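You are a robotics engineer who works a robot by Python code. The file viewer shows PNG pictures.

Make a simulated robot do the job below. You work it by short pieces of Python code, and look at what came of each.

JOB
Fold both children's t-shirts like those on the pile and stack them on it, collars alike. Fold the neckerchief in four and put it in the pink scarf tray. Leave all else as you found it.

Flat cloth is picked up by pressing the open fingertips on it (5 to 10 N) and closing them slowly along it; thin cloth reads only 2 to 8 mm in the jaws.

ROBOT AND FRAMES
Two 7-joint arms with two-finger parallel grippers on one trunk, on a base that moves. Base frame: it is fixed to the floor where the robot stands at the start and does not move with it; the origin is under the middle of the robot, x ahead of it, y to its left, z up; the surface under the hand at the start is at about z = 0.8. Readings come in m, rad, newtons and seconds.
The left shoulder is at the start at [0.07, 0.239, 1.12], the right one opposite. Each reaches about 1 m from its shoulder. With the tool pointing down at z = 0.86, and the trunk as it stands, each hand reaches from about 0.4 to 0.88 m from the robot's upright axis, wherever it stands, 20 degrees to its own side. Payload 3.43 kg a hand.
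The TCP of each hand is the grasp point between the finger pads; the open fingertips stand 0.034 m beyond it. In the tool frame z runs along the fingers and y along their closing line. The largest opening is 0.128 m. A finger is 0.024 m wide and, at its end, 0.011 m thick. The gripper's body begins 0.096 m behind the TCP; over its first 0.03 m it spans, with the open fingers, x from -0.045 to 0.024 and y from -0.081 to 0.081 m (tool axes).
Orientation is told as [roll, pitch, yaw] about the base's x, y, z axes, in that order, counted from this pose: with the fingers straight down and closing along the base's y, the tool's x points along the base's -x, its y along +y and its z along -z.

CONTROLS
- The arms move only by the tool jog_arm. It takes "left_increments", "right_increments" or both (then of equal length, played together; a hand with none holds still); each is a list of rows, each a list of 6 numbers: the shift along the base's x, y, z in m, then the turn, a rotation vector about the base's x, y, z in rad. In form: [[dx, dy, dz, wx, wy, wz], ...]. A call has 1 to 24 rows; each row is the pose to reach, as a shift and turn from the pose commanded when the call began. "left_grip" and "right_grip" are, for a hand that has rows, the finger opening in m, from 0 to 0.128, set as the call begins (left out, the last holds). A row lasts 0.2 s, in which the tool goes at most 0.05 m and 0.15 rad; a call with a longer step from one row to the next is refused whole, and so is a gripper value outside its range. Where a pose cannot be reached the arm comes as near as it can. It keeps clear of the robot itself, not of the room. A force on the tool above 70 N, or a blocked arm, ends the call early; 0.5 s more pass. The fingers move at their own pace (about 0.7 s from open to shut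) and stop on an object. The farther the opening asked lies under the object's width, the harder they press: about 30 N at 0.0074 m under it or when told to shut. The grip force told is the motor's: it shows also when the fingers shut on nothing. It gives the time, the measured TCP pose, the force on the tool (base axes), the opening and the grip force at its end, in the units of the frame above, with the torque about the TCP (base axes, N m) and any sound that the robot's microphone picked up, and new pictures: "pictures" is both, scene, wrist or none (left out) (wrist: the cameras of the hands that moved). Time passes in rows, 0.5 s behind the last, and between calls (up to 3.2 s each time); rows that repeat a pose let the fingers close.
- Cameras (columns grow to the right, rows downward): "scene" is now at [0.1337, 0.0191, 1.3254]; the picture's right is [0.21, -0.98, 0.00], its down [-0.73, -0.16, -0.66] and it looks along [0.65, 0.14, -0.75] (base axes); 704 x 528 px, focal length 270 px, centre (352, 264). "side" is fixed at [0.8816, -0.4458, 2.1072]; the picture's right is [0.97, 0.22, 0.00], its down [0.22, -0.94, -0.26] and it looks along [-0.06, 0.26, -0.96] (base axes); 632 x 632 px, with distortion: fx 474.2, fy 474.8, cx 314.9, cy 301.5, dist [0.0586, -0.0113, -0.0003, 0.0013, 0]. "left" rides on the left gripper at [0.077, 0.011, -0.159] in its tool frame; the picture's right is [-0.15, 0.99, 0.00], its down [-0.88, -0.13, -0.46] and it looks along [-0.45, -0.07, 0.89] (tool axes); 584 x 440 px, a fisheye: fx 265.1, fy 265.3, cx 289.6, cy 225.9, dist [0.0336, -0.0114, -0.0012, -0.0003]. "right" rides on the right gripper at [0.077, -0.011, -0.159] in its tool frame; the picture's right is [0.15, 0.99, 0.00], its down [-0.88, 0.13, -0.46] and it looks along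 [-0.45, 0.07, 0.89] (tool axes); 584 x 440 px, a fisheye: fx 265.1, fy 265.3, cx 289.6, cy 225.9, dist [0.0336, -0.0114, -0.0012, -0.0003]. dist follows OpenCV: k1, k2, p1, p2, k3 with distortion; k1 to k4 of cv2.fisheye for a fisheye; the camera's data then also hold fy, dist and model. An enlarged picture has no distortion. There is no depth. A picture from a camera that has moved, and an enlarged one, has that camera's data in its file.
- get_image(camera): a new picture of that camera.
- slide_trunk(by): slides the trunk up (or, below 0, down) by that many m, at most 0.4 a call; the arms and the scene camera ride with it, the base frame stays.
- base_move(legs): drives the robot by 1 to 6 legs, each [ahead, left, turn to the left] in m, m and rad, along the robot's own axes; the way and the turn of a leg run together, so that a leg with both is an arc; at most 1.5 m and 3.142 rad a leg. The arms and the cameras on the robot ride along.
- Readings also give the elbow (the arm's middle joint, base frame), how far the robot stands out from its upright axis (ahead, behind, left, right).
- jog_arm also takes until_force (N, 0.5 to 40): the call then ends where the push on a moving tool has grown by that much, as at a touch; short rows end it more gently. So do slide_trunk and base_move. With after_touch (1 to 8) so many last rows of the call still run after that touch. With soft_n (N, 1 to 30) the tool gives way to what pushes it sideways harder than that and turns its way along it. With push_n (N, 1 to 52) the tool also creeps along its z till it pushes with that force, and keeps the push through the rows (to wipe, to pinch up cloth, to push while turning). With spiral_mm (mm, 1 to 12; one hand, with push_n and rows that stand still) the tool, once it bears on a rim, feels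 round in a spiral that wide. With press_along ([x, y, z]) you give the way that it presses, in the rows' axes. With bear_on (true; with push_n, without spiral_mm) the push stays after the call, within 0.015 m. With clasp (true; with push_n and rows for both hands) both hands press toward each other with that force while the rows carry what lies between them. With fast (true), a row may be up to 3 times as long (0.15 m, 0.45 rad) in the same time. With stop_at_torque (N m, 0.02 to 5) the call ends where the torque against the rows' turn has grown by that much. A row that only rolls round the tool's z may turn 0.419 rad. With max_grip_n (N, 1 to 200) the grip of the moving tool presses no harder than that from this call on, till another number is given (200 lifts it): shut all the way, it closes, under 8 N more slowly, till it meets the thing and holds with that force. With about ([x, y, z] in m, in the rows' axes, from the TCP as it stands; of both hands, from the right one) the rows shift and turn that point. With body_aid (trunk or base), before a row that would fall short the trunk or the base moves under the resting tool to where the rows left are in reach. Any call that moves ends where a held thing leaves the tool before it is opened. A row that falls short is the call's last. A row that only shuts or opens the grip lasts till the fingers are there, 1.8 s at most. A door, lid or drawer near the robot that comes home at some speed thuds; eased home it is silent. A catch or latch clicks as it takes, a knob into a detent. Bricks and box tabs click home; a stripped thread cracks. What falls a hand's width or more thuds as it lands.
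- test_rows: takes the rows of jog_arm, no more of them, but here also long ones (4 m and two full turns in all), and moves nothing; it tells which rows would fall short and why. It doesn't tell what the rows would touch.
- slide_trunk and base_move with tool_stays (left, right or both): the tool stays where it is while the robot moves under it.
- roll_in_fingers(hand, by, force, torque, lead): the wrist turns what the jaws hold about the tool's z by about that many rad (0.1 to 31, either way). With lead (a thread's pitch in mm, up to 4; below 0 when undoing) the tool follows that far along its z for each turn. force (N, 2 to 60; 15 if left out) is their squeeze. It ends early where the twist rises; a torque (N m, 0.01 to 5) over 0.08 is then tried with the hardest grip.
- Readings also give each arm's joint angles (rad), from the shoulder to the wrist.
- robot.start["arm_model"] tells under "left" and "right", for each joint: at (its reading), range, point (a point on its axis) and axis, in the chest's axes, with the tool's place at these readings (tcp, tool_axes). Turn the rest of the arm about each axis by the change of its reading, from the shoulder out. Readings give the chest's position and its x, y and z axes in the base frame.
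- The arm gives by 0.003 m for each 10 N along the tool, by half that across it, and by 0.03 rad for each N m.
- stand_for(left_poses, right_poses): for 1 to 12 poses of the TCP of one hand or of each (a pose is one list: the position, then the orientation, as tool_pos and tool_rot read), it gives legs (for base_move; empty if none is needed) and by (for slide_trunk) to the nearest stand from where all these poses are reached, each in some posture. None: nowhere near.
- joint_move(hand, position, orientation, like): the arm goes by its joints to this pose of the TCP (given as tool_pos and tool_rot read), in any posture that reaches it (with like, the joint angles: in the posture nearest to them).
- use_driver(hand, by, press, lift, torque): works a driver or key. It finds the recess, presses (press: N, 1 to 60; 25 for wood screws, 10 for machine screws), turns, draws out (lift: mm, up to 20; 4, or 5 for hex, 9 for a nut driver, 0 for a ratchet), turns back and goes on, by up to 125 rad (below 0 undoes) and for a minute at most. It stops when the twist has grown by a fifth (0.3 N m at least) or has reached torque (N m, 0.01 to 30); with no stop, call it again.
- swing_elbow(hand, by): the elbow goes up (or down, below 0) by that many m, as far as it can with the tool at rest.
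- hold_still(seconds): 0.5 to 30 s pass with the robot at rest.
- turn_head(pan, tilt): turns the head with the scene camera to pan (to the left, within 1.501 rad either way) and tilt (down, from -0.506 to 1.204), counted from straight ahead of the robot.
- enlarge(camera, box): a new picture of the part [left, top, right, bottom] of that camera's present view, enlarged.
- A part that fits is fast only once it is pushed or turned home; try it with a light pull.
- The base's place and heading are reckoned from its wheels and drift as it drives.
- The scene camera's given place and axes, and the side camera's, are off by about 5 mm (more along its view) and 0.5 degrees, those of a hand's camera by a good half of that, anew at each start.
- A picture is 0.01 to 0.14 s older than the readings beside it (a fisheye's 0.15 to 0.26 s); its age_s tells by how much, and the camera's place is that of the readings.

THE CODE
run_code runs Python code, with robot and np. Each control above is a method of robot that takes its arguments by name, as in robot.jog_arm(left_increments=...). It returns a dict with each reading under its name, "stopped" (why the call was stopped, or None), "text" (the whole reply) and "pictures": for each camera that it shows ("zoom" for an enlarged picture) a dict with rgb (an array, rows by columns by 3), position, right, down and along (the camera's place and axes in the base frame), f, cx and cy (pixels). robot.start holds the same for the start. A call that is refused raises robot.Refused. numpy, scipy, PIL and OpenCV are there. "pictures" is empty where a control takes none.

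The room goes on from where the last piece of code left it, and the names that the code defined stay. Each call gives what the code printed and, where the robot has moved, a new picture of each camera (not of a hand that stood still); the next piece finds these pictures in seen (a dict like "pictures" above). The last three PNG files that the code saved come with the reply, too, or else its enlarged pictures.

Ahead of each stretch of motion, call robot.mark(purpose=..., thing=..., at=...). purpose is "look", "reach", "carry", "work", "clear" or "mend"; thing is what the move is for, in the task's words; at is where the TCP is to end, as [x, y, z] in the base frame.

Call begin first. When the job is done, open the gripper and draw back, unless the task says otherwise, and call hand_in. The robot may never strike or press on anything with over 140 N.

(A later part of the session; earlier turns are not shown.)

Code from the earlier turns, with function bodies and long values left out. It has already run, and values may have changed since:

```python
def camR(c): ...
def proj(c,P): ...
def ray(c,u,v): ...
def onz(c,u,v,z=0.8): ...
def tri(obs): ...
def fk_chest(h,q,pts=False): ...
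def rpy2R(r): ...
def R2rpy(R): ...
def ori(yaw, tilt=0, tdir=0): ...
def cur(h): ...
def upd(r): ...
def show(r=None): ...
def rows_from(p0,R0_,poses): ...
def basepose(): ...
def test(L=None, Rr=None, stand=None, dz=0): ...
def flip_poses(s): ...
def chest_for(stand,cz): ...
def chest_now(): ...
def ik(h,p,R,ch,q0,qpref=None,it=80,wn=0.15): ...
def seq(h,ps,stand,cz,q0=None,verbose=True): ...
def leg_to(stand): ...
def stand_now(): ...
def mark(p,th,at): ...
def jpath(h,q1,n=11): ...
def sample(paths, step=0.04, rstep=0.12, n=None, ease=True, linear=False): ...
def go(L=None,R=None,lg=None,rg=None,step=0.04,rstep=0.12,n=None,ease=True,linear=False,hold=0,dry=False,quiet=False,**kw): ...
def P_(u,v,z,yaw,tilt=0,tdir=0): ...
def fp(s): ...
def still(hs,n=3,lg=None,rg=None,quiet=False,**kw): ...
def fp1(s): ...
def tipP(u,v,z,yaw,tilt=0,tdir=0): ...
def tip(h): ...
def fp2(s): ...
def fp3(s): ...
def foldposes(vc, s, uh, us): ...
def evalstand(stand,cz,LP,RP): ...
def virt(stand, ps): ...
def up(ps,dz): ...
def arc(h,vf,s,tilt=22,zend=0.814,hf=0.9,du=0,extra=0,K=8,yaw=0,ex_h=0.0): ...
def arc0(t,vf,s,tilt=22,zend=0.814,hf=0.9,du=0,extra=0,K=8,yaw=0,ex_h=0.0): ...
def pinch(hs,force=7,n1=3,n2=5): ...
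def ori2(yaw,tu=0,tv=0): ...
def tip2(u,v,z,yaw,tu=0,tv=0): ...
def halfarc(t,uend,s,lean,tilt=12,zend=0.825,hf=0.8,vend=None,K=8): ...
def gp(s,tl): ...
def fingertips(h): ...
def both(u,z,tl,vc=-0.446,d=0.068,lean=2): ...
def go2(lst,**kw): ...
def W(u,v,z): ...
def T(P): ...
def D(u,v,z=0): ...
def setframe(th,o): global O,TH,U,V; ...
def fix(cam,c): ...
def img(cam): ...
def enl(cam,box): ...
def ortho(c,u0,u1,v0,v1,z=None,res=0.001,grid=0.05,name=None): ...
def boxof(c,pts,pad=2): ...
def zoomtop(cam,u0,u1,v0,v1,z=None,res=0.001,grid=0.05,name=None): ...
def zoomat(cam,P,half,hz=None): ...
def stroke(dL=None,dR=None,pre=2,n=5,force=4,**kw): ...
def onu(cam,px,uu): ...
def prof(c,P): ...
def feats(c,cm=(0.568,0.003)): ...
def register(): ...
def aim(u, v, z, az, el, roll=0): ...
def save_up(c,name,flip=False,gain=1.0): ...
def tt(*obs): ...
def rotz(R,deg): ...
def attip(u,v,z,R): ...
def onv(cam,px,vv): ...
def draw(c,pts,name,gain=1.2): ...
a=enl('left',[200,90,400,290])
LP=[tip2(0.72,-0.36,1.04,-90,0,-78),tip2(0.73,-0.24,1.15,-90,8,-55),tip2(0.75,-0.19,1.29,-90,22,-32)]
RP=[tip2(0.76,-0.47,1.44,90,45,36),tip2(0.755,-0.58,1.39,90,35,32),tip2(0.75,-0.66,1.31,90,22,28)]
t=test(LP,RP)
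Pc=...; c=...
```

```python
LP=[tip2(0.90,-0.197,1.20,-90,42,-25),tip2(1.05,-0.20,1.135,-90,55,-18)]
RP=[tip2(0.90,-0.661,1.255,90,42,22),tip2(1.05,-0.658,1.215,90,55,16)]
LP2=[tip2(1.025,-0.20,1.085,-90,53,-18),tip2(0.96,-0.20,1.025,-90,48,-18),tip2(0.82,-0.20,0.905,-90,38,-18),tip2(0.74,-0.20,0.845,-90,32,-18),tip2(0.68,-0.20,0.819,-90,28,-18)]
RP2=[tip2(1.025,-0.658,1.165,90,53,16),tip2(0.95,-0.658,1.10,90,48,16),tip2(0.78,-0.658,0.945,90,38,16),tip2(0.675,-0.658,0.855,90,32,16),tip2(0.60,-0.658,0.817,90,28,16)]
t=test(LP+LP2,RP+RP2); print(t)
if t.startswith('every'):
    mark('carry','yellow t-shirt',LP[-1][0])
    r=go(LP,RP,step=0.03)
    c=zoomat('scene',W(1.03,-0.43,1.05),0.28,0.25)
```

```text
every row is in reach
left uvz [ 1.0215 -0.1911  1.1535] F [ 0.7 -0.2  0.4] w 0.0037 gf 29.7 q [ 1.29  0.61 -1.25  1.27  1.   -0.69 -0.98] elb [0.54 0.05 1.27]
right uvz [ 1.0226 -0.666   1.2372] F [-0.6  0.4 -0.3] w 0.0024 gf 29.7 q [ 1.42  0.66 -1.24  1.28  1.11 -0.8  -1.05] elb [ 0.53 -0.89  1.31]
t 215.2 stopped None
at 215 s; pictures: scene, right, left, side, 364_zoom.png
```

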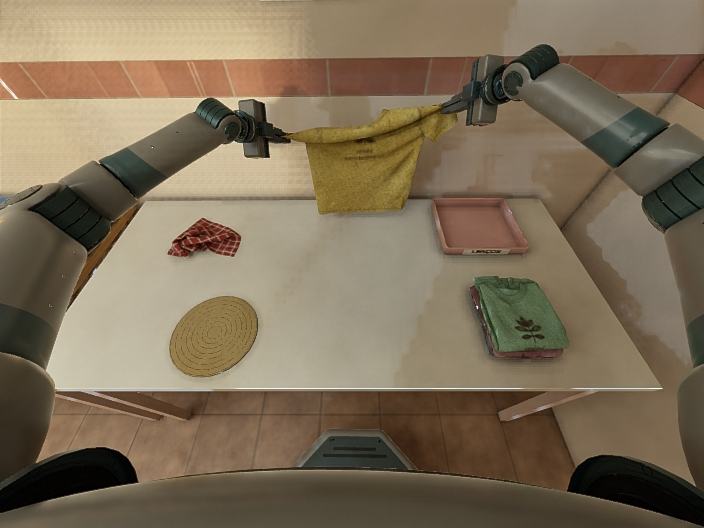

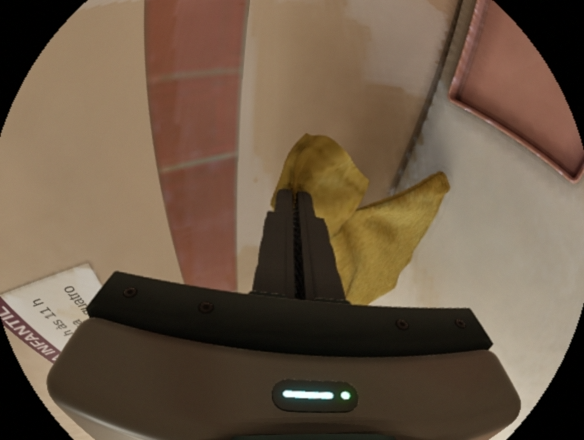

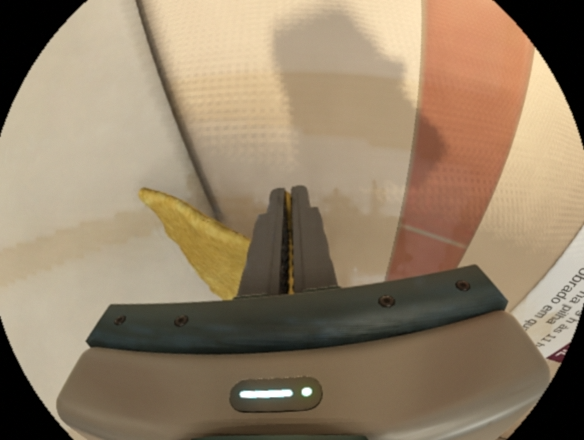

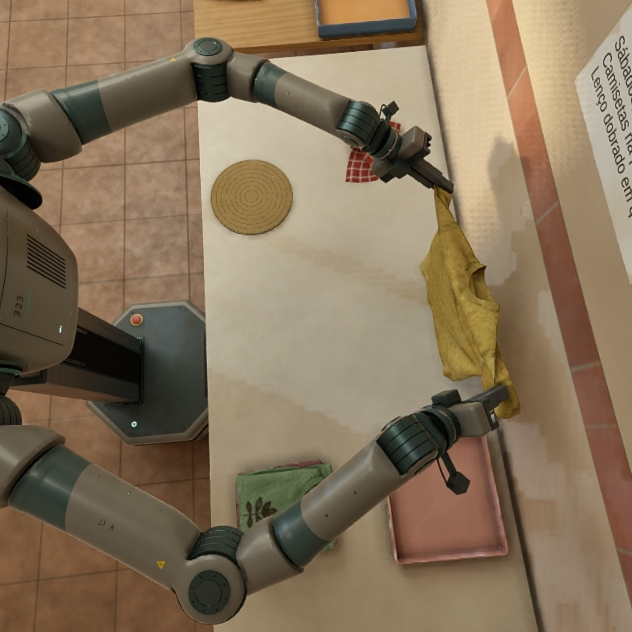

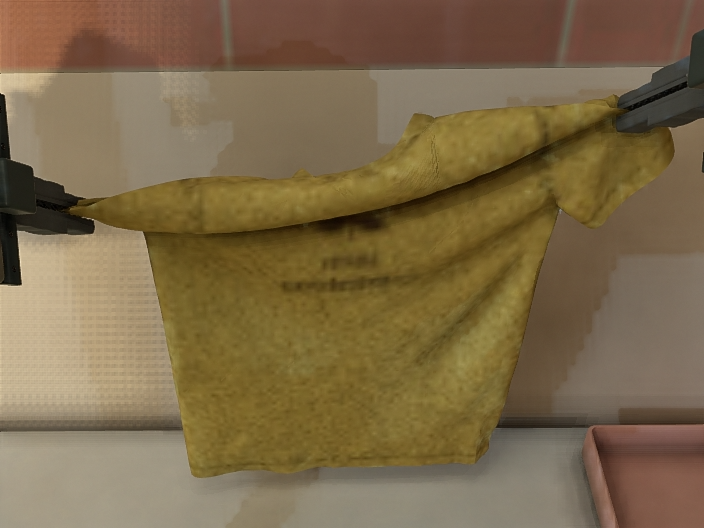

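```python
mark('carry','yellow t-shirt',LP2[-1][0])
r=go(LP2,RP2,step=0.03)
b=zoomtop('side',0.40,1.05,-0.78,-0.10,res=0.0008,name='a.png')
c=zoomtop('scene',0.40,1.05,-0.78,-0.10,res=0.0008,name='c.png')
```

```text
left uvz [ 0.663  -0.191   0.8496] F [-0.3 -0.8 -0.2] w 0.0037 gf 30.2 q [ 0.7   0.91 -1.32  1.95  0.58 -0.85 -0.44] elb [0.37 0.15 1.14]
right uvz [ 0.5852 -0.6658  0.8415] F [ 0.1  1.  -0.2] w 0.0024 gf 29.8 q [ 0.6   1.06 -1.38  2.11  0.4  -0.82 -0.29] elb [ 0.32 -1.    1.17]
t 220.8 stopped None
at 221 s; pictures: scene, right, left, side, a.png, c.png
```

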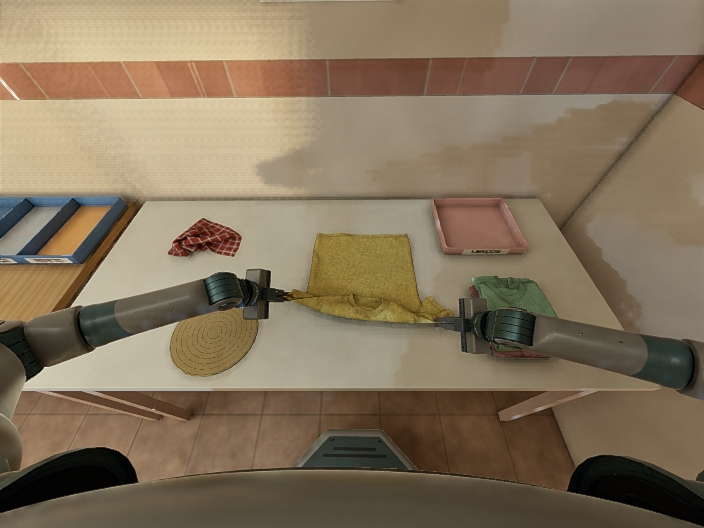

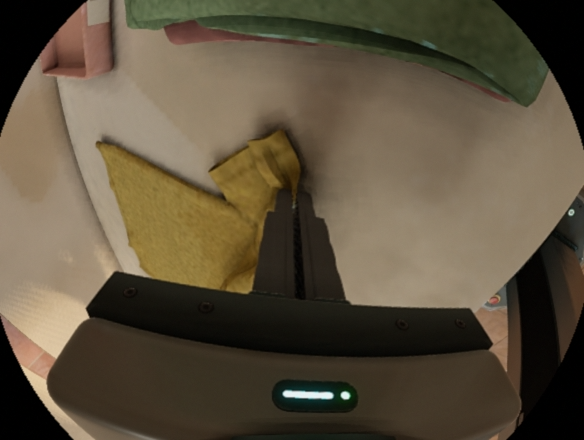

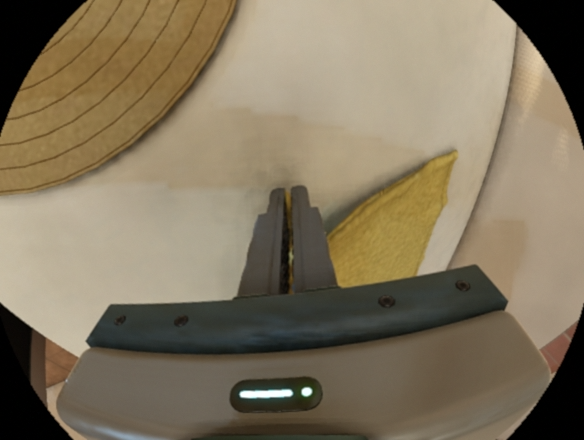

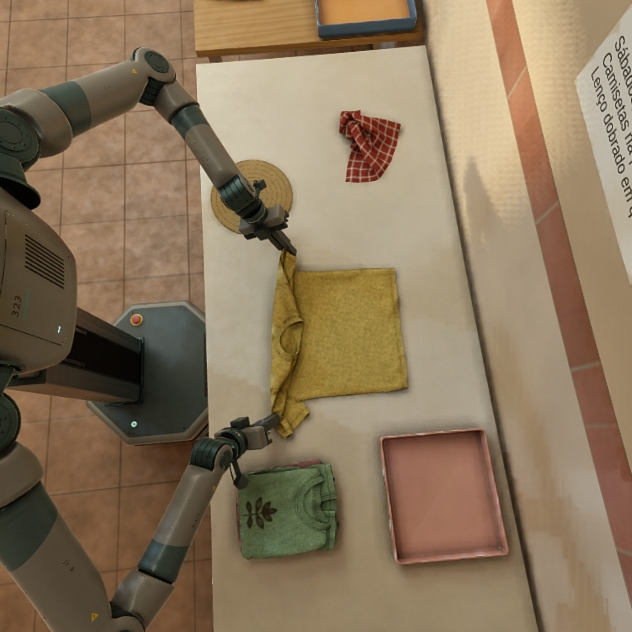

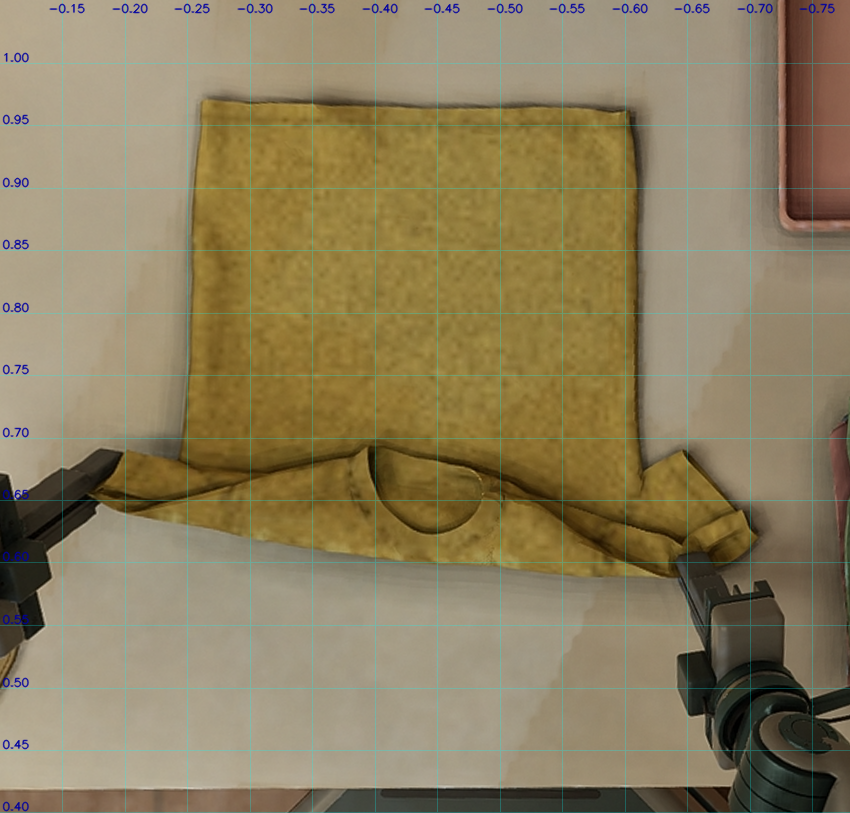

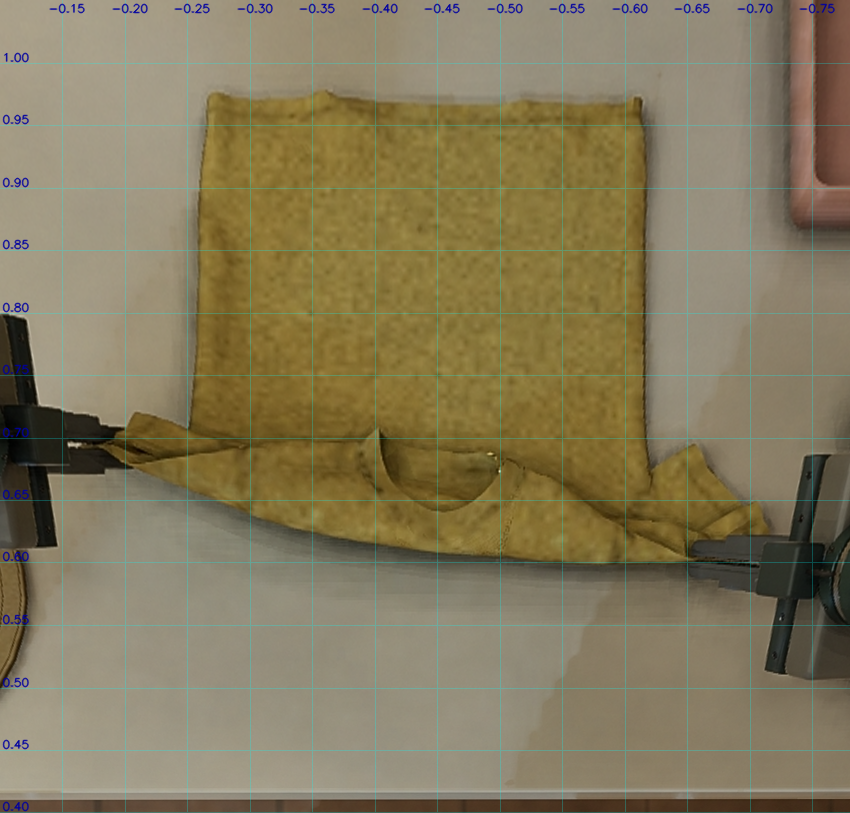

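```python
LP=[tip2(0.672,-0.192,0.828,-90,22,-15),tip2(0.665,-0.185,0.87,-90,12,-8),tip2(0.735,-0.33,0.885,-90,-4,0)]
RP=[tip2(0.592,-0.664,0.826,90,22,12),tip2(0.59,-0.668,0.87,90,12,6),tip2(0.715,-0.545,0.885,90,-4,0)]
t=test(LP,RP); print(t)
mark('clear','yellow t-shirt',LP[-1][0])
r=go(LP,RP,lg=0.025,rg=0.025,step=0.025)
ortho(img('right'),0.45,0.85,-0.78,-0.38,z=0.81,res=0.0007,name='c.png');
ortho(img('left'),0.45,0.85,-0.5,-0.10,z=0.81,res=0.0007,name='b.png');
b=zoomtop('side',0.45,0.85,-0.78,-0.10,z=0.81,res=0.0007,name='a.png')
```

```text
every row is in reach
left uvz [ 0.7361 -0.3277  0.9186] F [-0.4 -0.1 -0.5] w 0.025 gf 0.0 q [ 1.12  0.35 -1.39  1.43  1.21 -1.56 -0.53] elb [ 0.56 -0.05  1.18]
right uvz [ 0.7158 -0.5455  0.9194] F [-0.5  0.1  0.3] w 0.0244 gf 0.1 q [ 1.1   0.49 -1.39  1.57  1.21 -1.56 -0.52] elb [ 0.54 -0.82  1.19]
t 223.8 stopped None
at 224 s; pictures: scene, right, left, side, c.png, b.png, a.png
```

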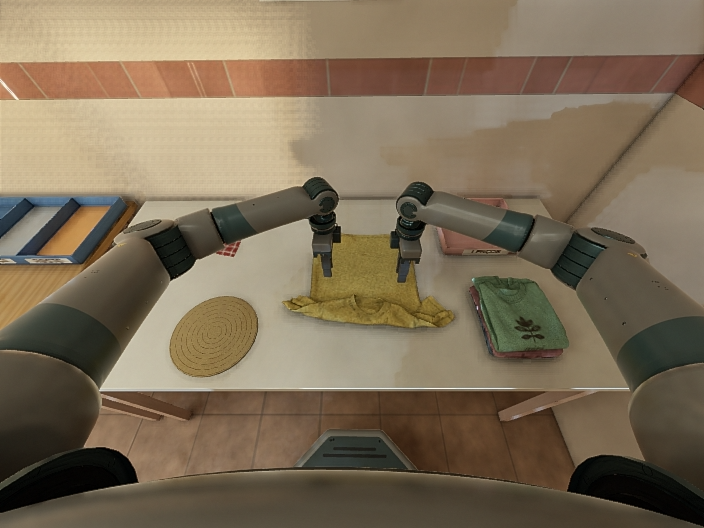

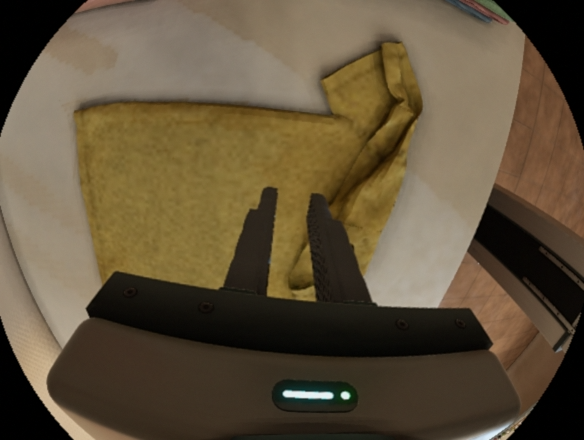

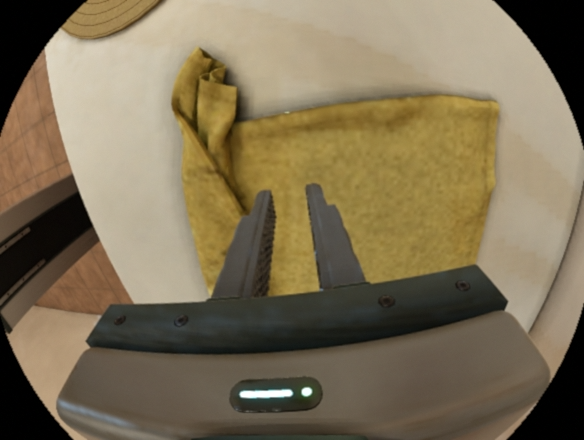

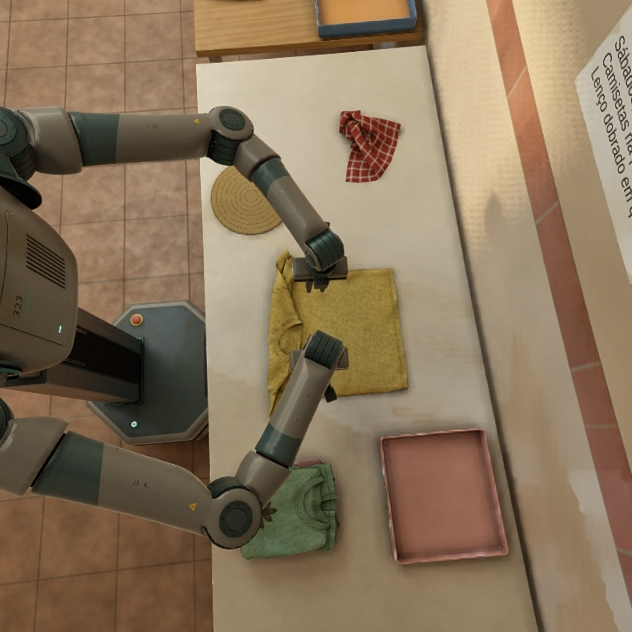

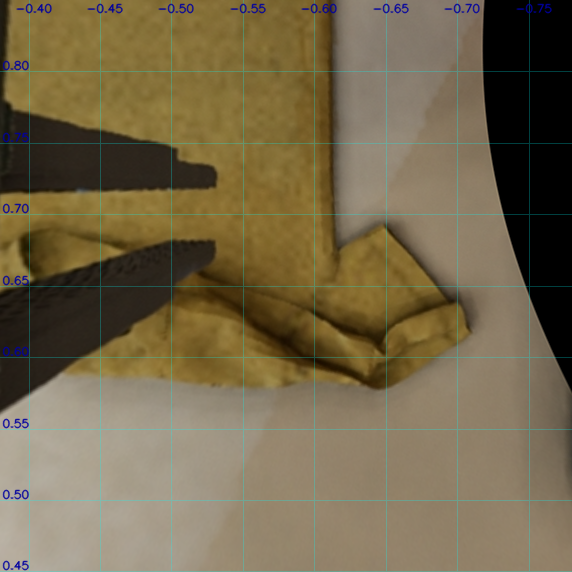

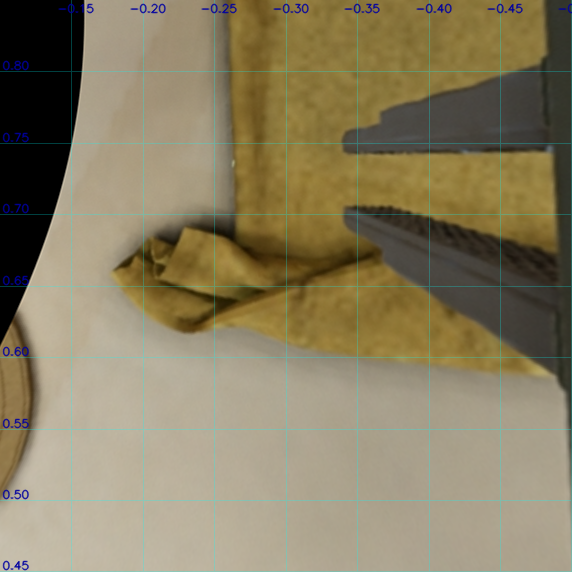

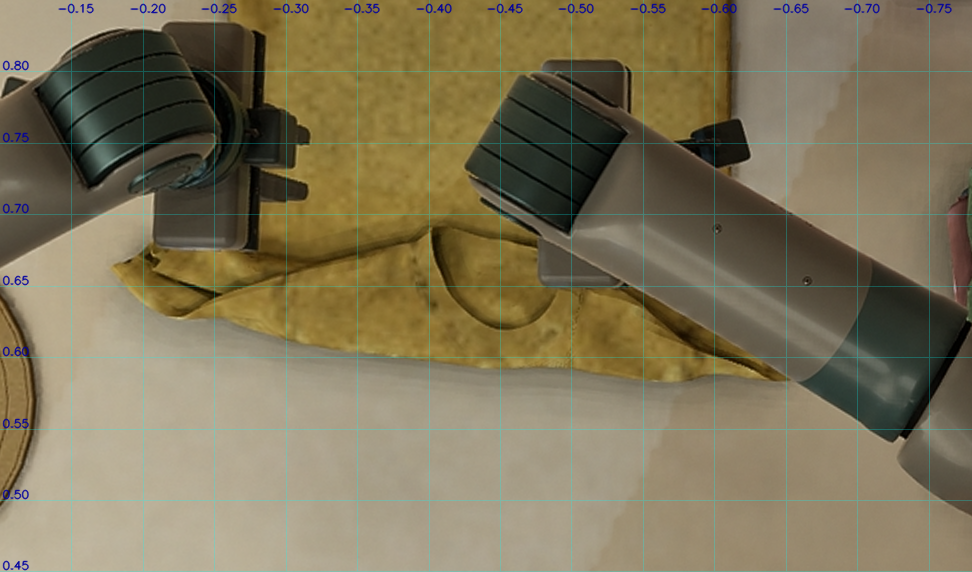

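```python
def sw(v,y,u0): return [tip2(u0+0.008,v,0.83,y,-12),tip2(u0,v,0.8085,y,-15),tip2(0.62,v,0.808,y,-15),tip2(0.54,v,0.809,y,-12),tip2(0.48,v,0.812,y,-8),tip2(0.465,v,0.86,y,-3)]
LP=sw(-0.345,-90,0.705); RP=sw(-0.53,90,0.69)
LP[-1]=tip2(0.49,-0.30,0.87,-90,0); RP[-1]=tip2(0.49,-0.575,0.87,90,0)
t=test(LP,RP); print(t)
if t.startswith('every'):
    mark('work','yellow t-shirt',LP[-2][0])
    r=go(LP,RP,lg=0.0,rg=0.0,step=0.022)
    b=zoomtop('side',0.40,1.05,-0.78,-0.10,res=0.0008,name='a.png')
```

```text
every row is in reach
left uvz [ 0.4928 -0.3005  0.9044] F [-0.6  0.5  0.2] w 0.0001 gf 23.1 q [ 0.91  0.58 -1.51  2.24  0.94 -1.66  0.05] elb [0.48 0.04 1.13]
right uvz [ 0.4911 -0.5767  0.9056] F [ 0.3  0.1 -0.8] w 0.0 gf 21.3 q [ 0.88  0.74 -1.48  2.3   0.94 -1.62 -0.05] elb [ 0.44 -0.91  1.15]
t 228.2 stopped None
at 228 s; pictures: scene, right, left, side, a.png
```

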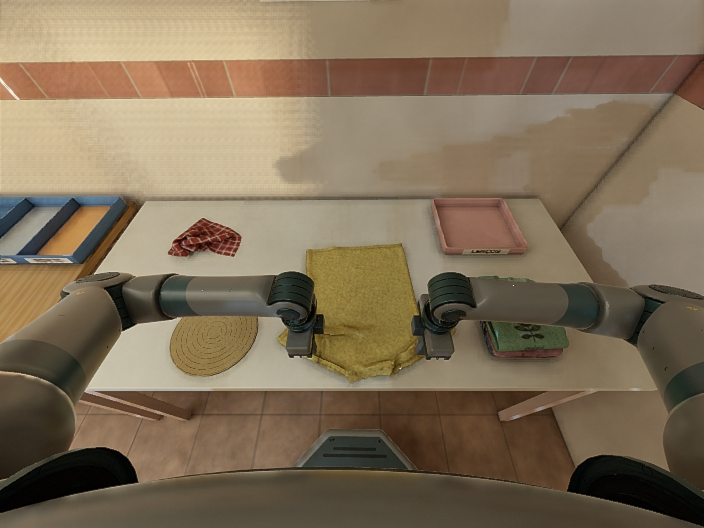

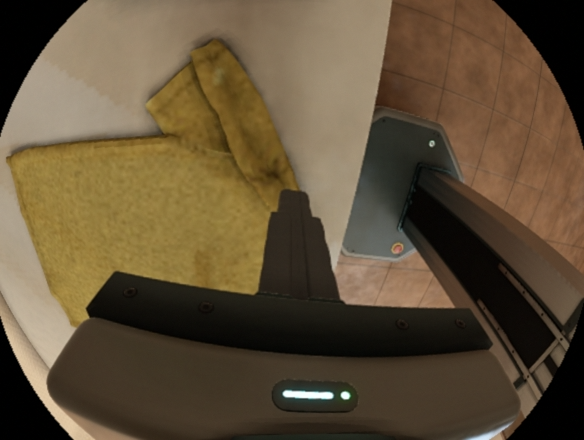

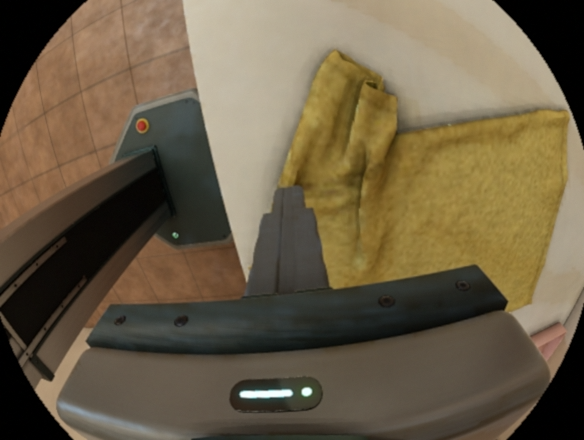

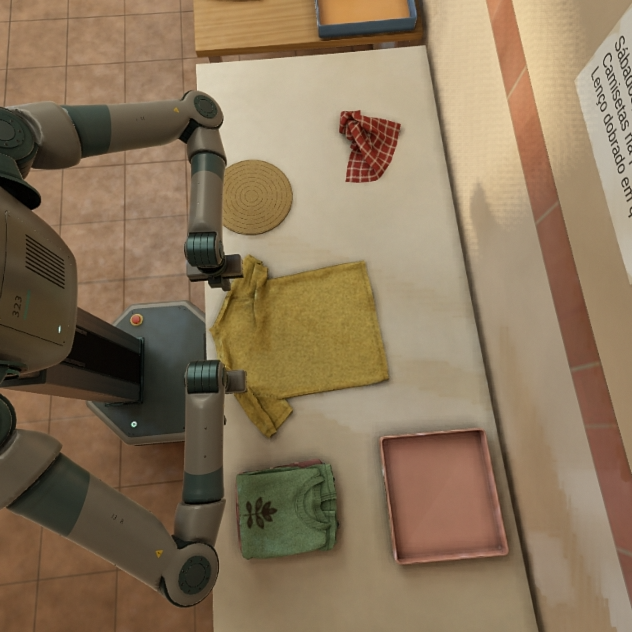

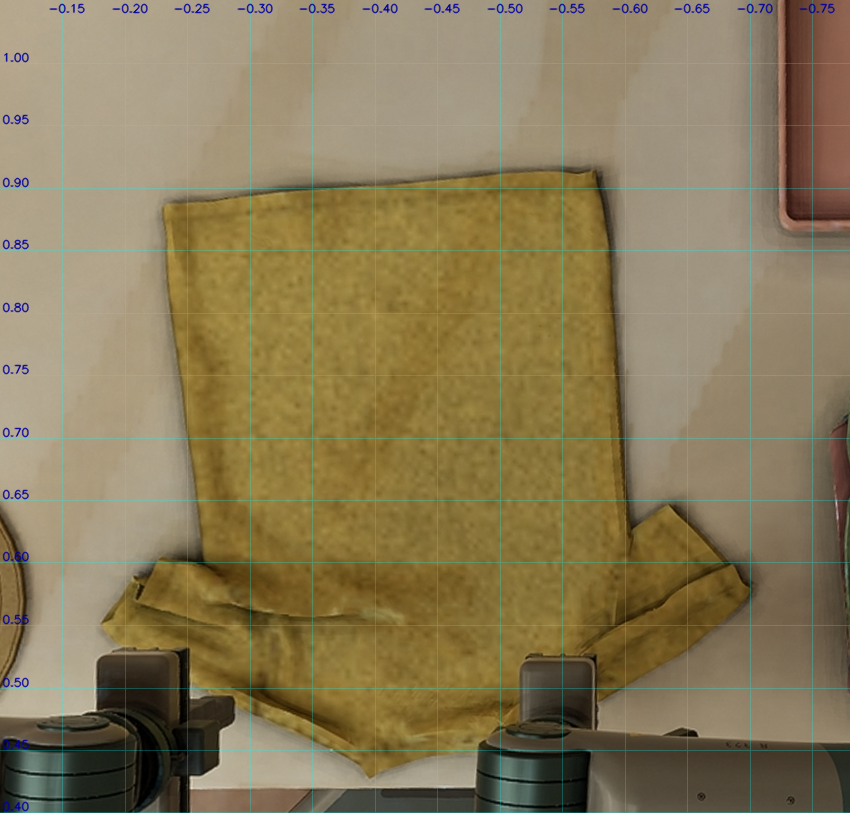

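```python
a=enl('left',[230,30,440,300]); b=enl('right',[130,20,330,300]); c=enl('scene',[270,300,470,400])
save_up(a,'a.png',gain=1.0); save_up(b,'b.png',gain=1.5); save_up(c,'c.png',gain=1.2)
```

```text
at 228 s; pictures: a.png, b.png, c.png
```

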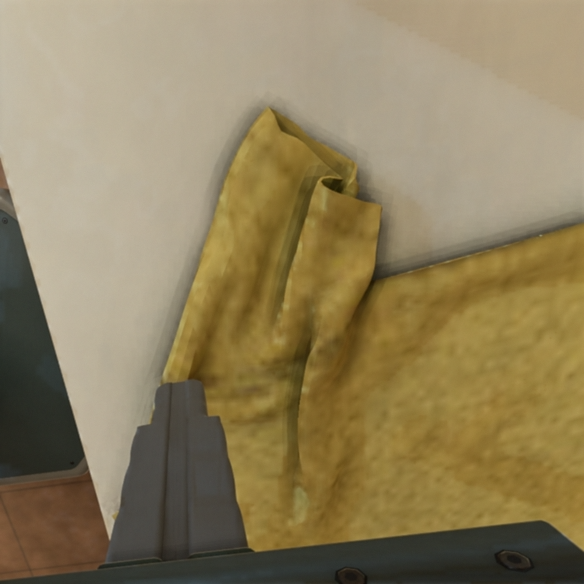

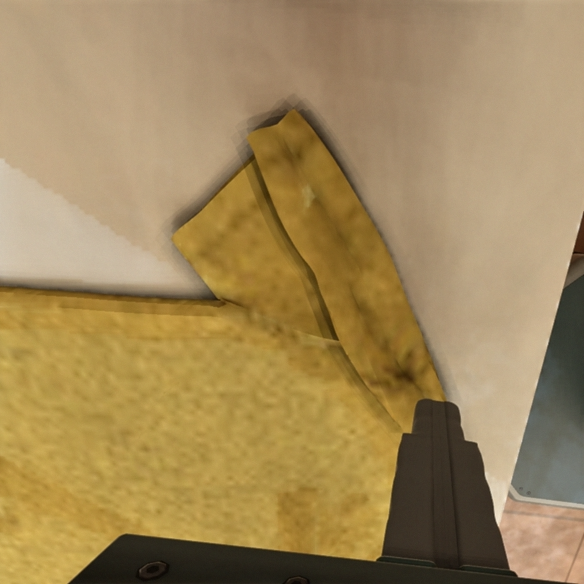

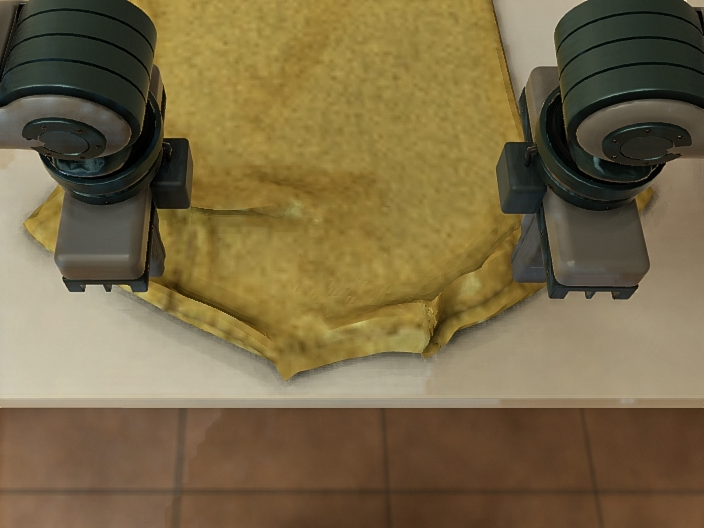

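```python
ortho(b,0.42,0.70,-0.75,-0.45,z=0.808,res=0.0005,name='b.png');
ortho(a,0.42,0.70,-0.42,-0.14,z=0.808,res=0.0005,name='a.png');
ortho(c,0.40,0.66,-0.65,-0.2,z=0.808,res=0.0005,name='c.png');
```

```text
at 228 s; pictures: b.png, a.png, c.png
```

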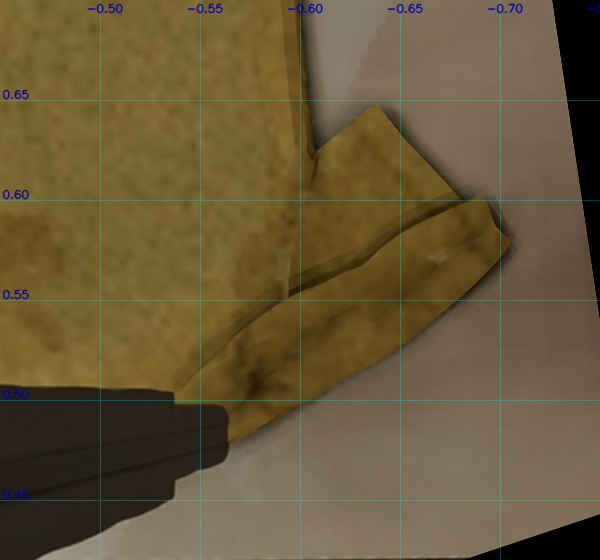

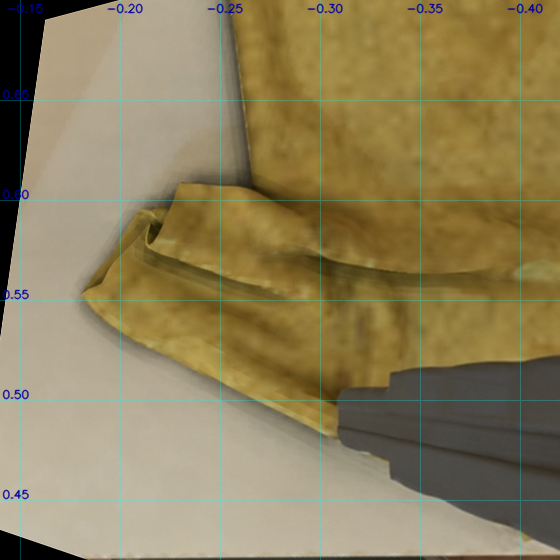

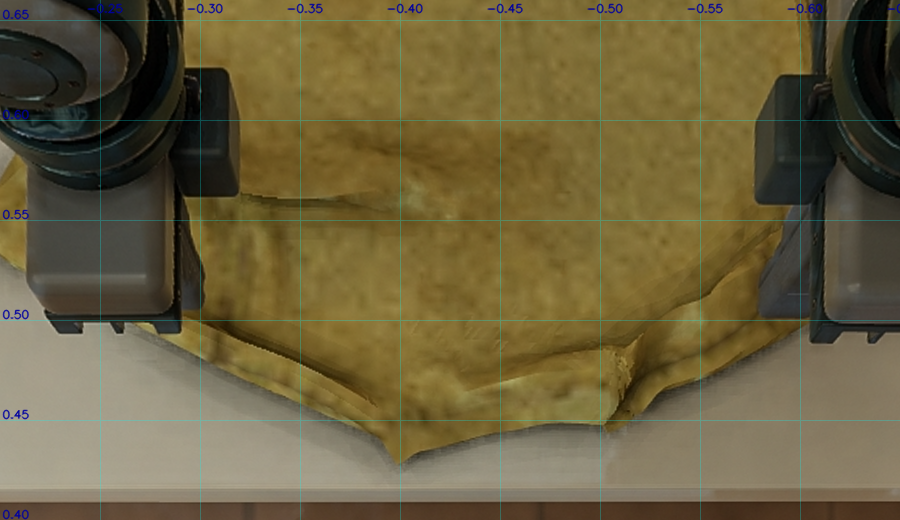

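```python
nd=np.degrees(np.arctan2(-0.549,-0.836))
RPa=[tipP(0.555,-0.583,0.865,45,8,nd),tipP(0.566,-0.577,0.83,33,12,nd),tipP(0.564,-0.578,0.8085,33,12,nd)]
LPa=[tip2(0.66,-0.38,0.87,-90),tip2(0.72,-0.42,0.84,-90),tip2(0.72,-0.42,0.807,-90)]
RPb=[tipP(0.53,-0.60,0.8075,33,12,nd),tipP(0.485,-0.63,0.8075,33,10,nd),tipP(0.47,-0.63,0.85,40,4,nd)]
t=test(LPa,RPa); print(t); t2=test(None,RPa+RPb); print(t2)
if t.startswith('every') and t2.startswith('every'):
    mark('reach','yellow t-shirt',LPa[-1][0])
    r=go(LPa,RPa,rg=0.105,step=0.033,quiet=True)
    mark('work','yellow t-shirt',RPb[-2][0])
    r=still(('left',),3,push_n=6,bear_on=True)
    r=go(None,RPb,step=0.016)
    b=zoomtop('side',0.40,1.0,-0.78,-0.10,res=0.0008,name='a.png')
    c=zoomtop('scene',0.40,0.70,-0.78,-0.10,z=0.806,res=0.0007,name='c.png')
```

```text
every row is in reach
every row is in reach
left uvz [ 0.7185 -0.4213  0.8363] F [-1.6  0.8  5.7] w 0.0001 gf 23.8 q [ 1.01  0.16 -1.45  1.28  1.03 -1.43 -0.45] elb [ 0.54 -0.13  1.14]
right uvz [ 0.5691 -0.5734  0.8422] F [-0.5  0.3 -0.2] w 0.1045 gf 0.0 q [ 0.81  0.56 -1.34  1.83  1.03 -1.71  0.63] elb [ 0.46 -0.85  1.1 ]
t 232.5 stopped None
  >> ['left_still pressing with: 6']
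left uvz [ 0.7185 -0.4213  0.8363] F [-1.6 -0.4  7. ] w 0.0001 gf 23.5 q [ 1.01  0.16 -1.45  1.28  1.03 -1.44 -0.45] elb [ 0.55 -0.13  1.14]
right uvz [ 0.4734 -0.6295  0.8844] F [-0.5 -0.3  0.4] w 0.1045 gf 0.0 q [ 0.73  0.83 -1.35  2.28  0.92 -1.66  0.68] elb [ 0.4  -0.94  1.13]
t 235.0 stopped None
  >> ['left_still pressing with: 6']
at 235 s; pictures: scene, right, left, side, a.png, c.png
```

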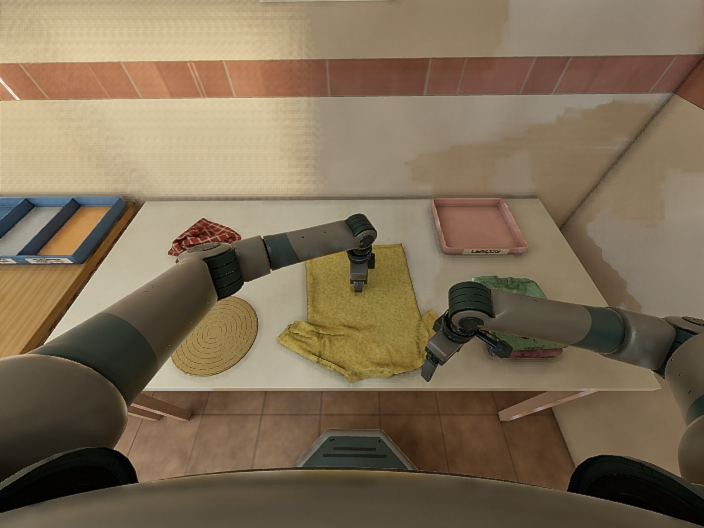

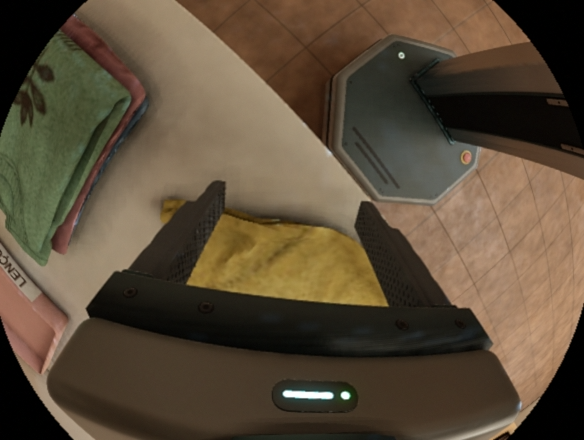

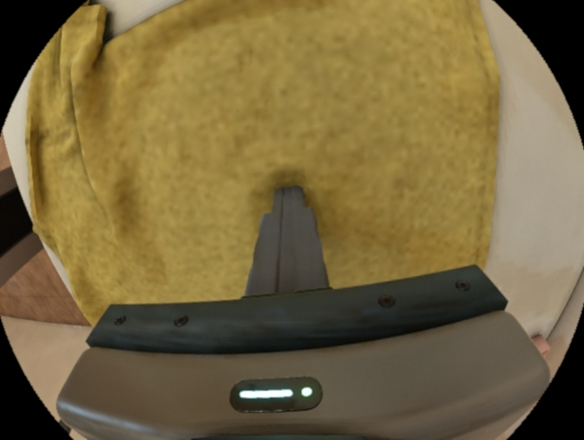

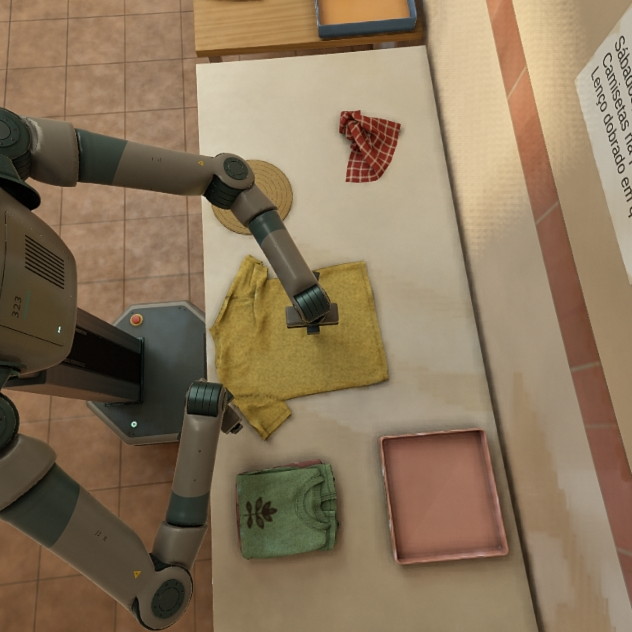

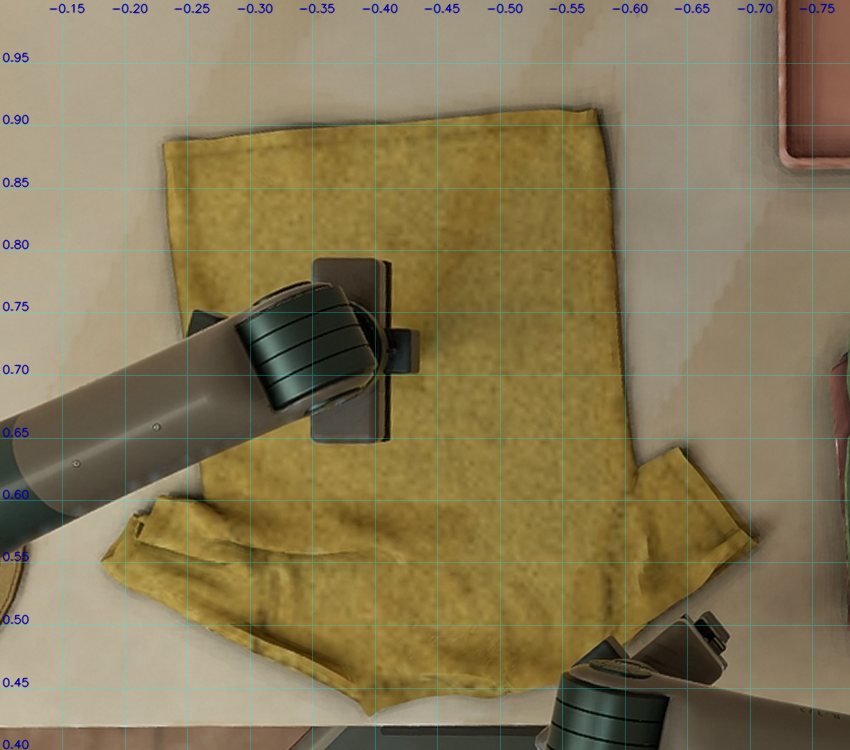

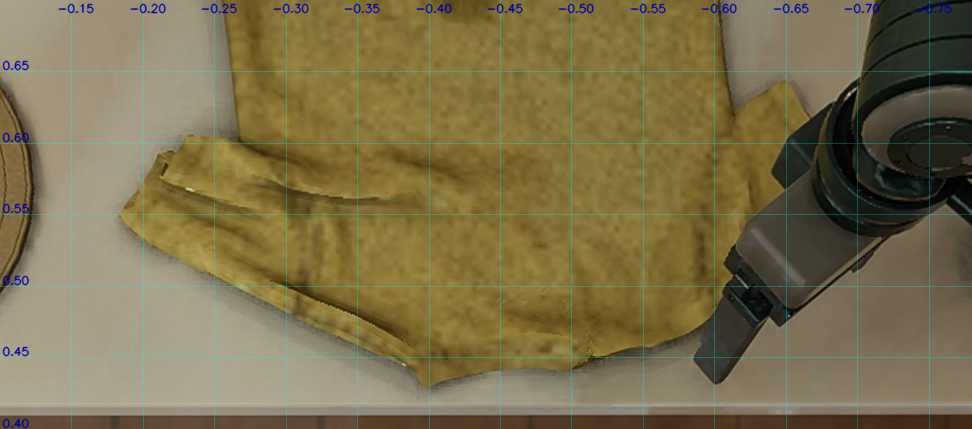

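```python
LPa=[tip2(0.73,-0.41,0.835,-90),tip2(0.83,-0.29,0.85,-90),tip2(0.862,-0.262,0.83,-90),tip2(0.862,-0.262,0.807,-90)]
RPa=[tip2(0.475,-0.58,0.86,45),tip2(0.505,-0.38,0.86,75),tip2(0.518,-0.305,0.835,80),tip2(0.518,-0.305,0.808,80)]
t=test(LPa,RPa); print(t)
if t.startswith('every'):
    mark('reach','yellow t-shirt',LPa[-1][0])
    r=go(LPa,RPa,rg=0.0,step=0.035,quiet=True)
    mark('work','yellow t-shirt',W(0.895,-0.267,0.836))
    r=stroke((0.033,-0.005),(-0.024,0.004),pre=2,n=5,force=4)
    b=zoomtop('side',0.38,1.0,-0.78,-0.10,res=0.0008,name='a.png')
    c=zoomtop('scene',0.38,1.0,-0.78,-0.10,res=0.0008,name='c.png')
```

```text
every row is in reach
left uvz [ 0.8905 -0.2655  0.8367] F [-3.  -0.3  6.2] w 0.0001 gf 23.3 q [ 1.16 -0.04 -1.28  0.21  1.19 -1.23 -1.32] elb [ 0.58 -0.21  1.2 ]
right uvz [ 0.4933 -0.3017  0.8367] F [ 2.6 -0.3  4.4] w 0.0 gf 22.2 q [ 0.83  0.05 -1.58  1.75  0.83 -1.65  0.27] elb [ 0.5  -0.64  1.07]
t 240.4 stopped None
at 240 s; pictures: scene, right, left, side, a.png, c.png
```

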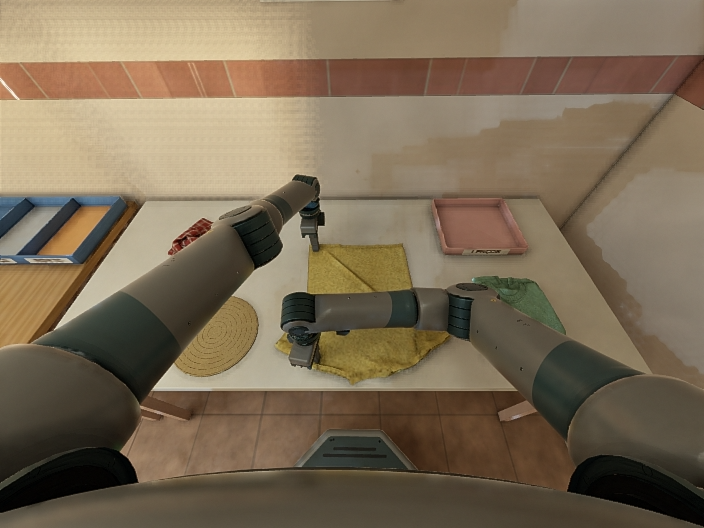

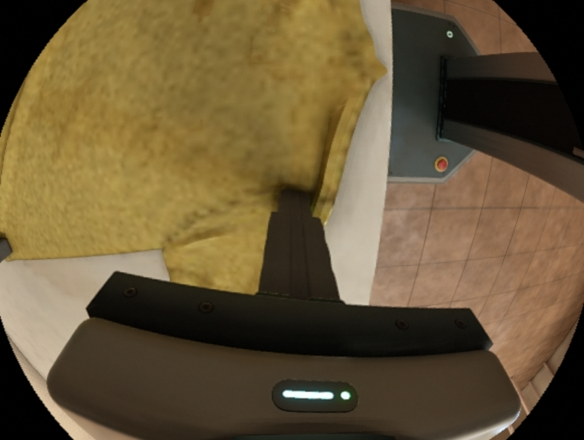

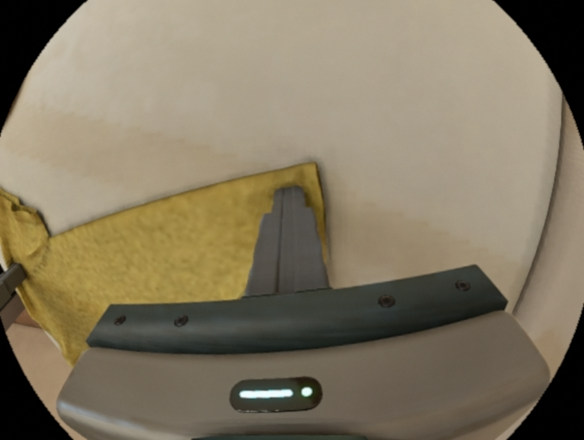

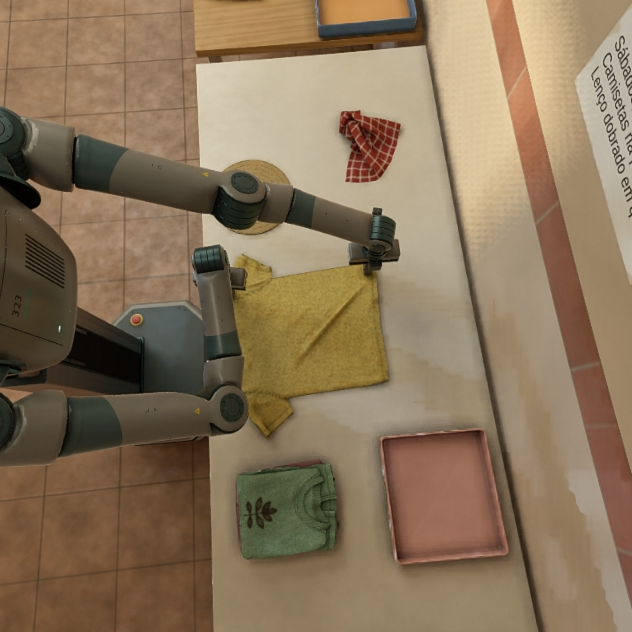

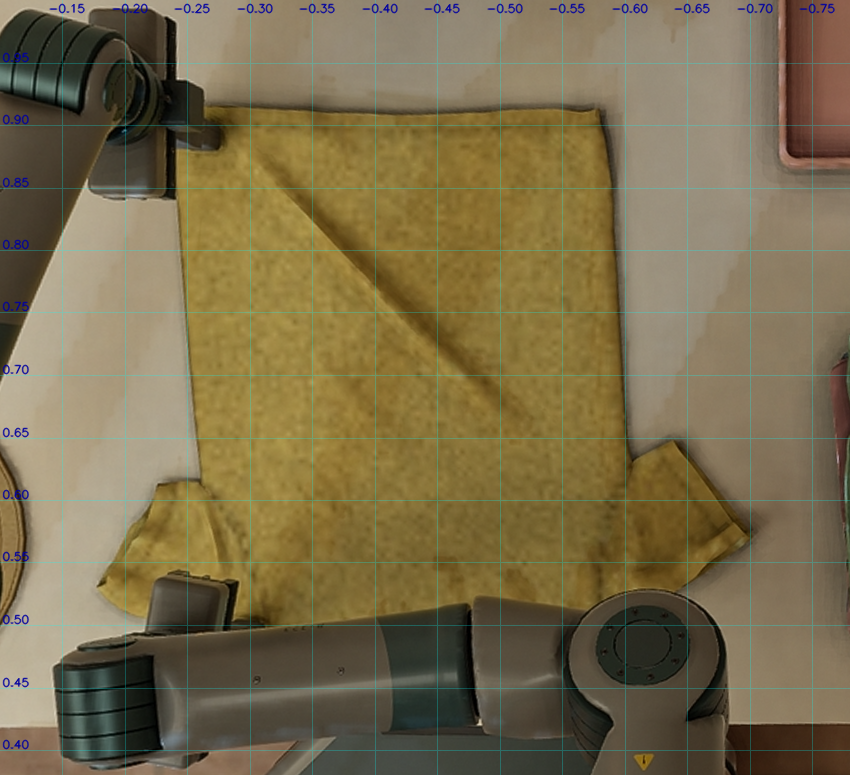

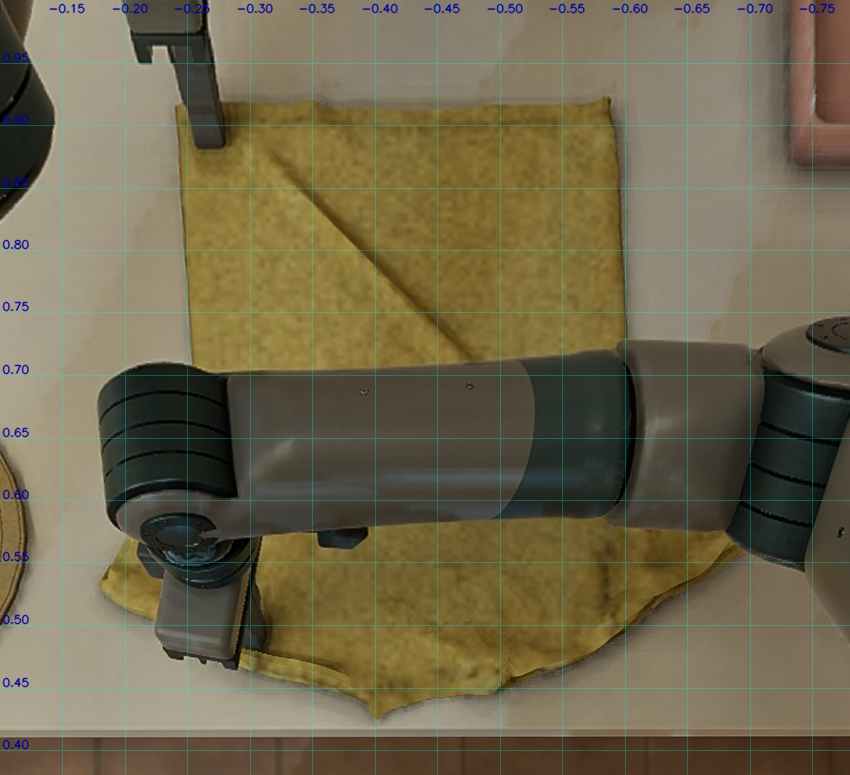

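```python
a=enl('scene',[295,345,445,395]); b=enl('right',[290,0,410,240]); d_=enl('left',[0,170,120,380])
save_up(a,'a.png',gain=1.3); save_up(b,'b.png',gain=1.4); save_up(d_,'c.png',gain=1.1)
```

```text
at 240 s; pictures: a.png, b.png, c.png
```

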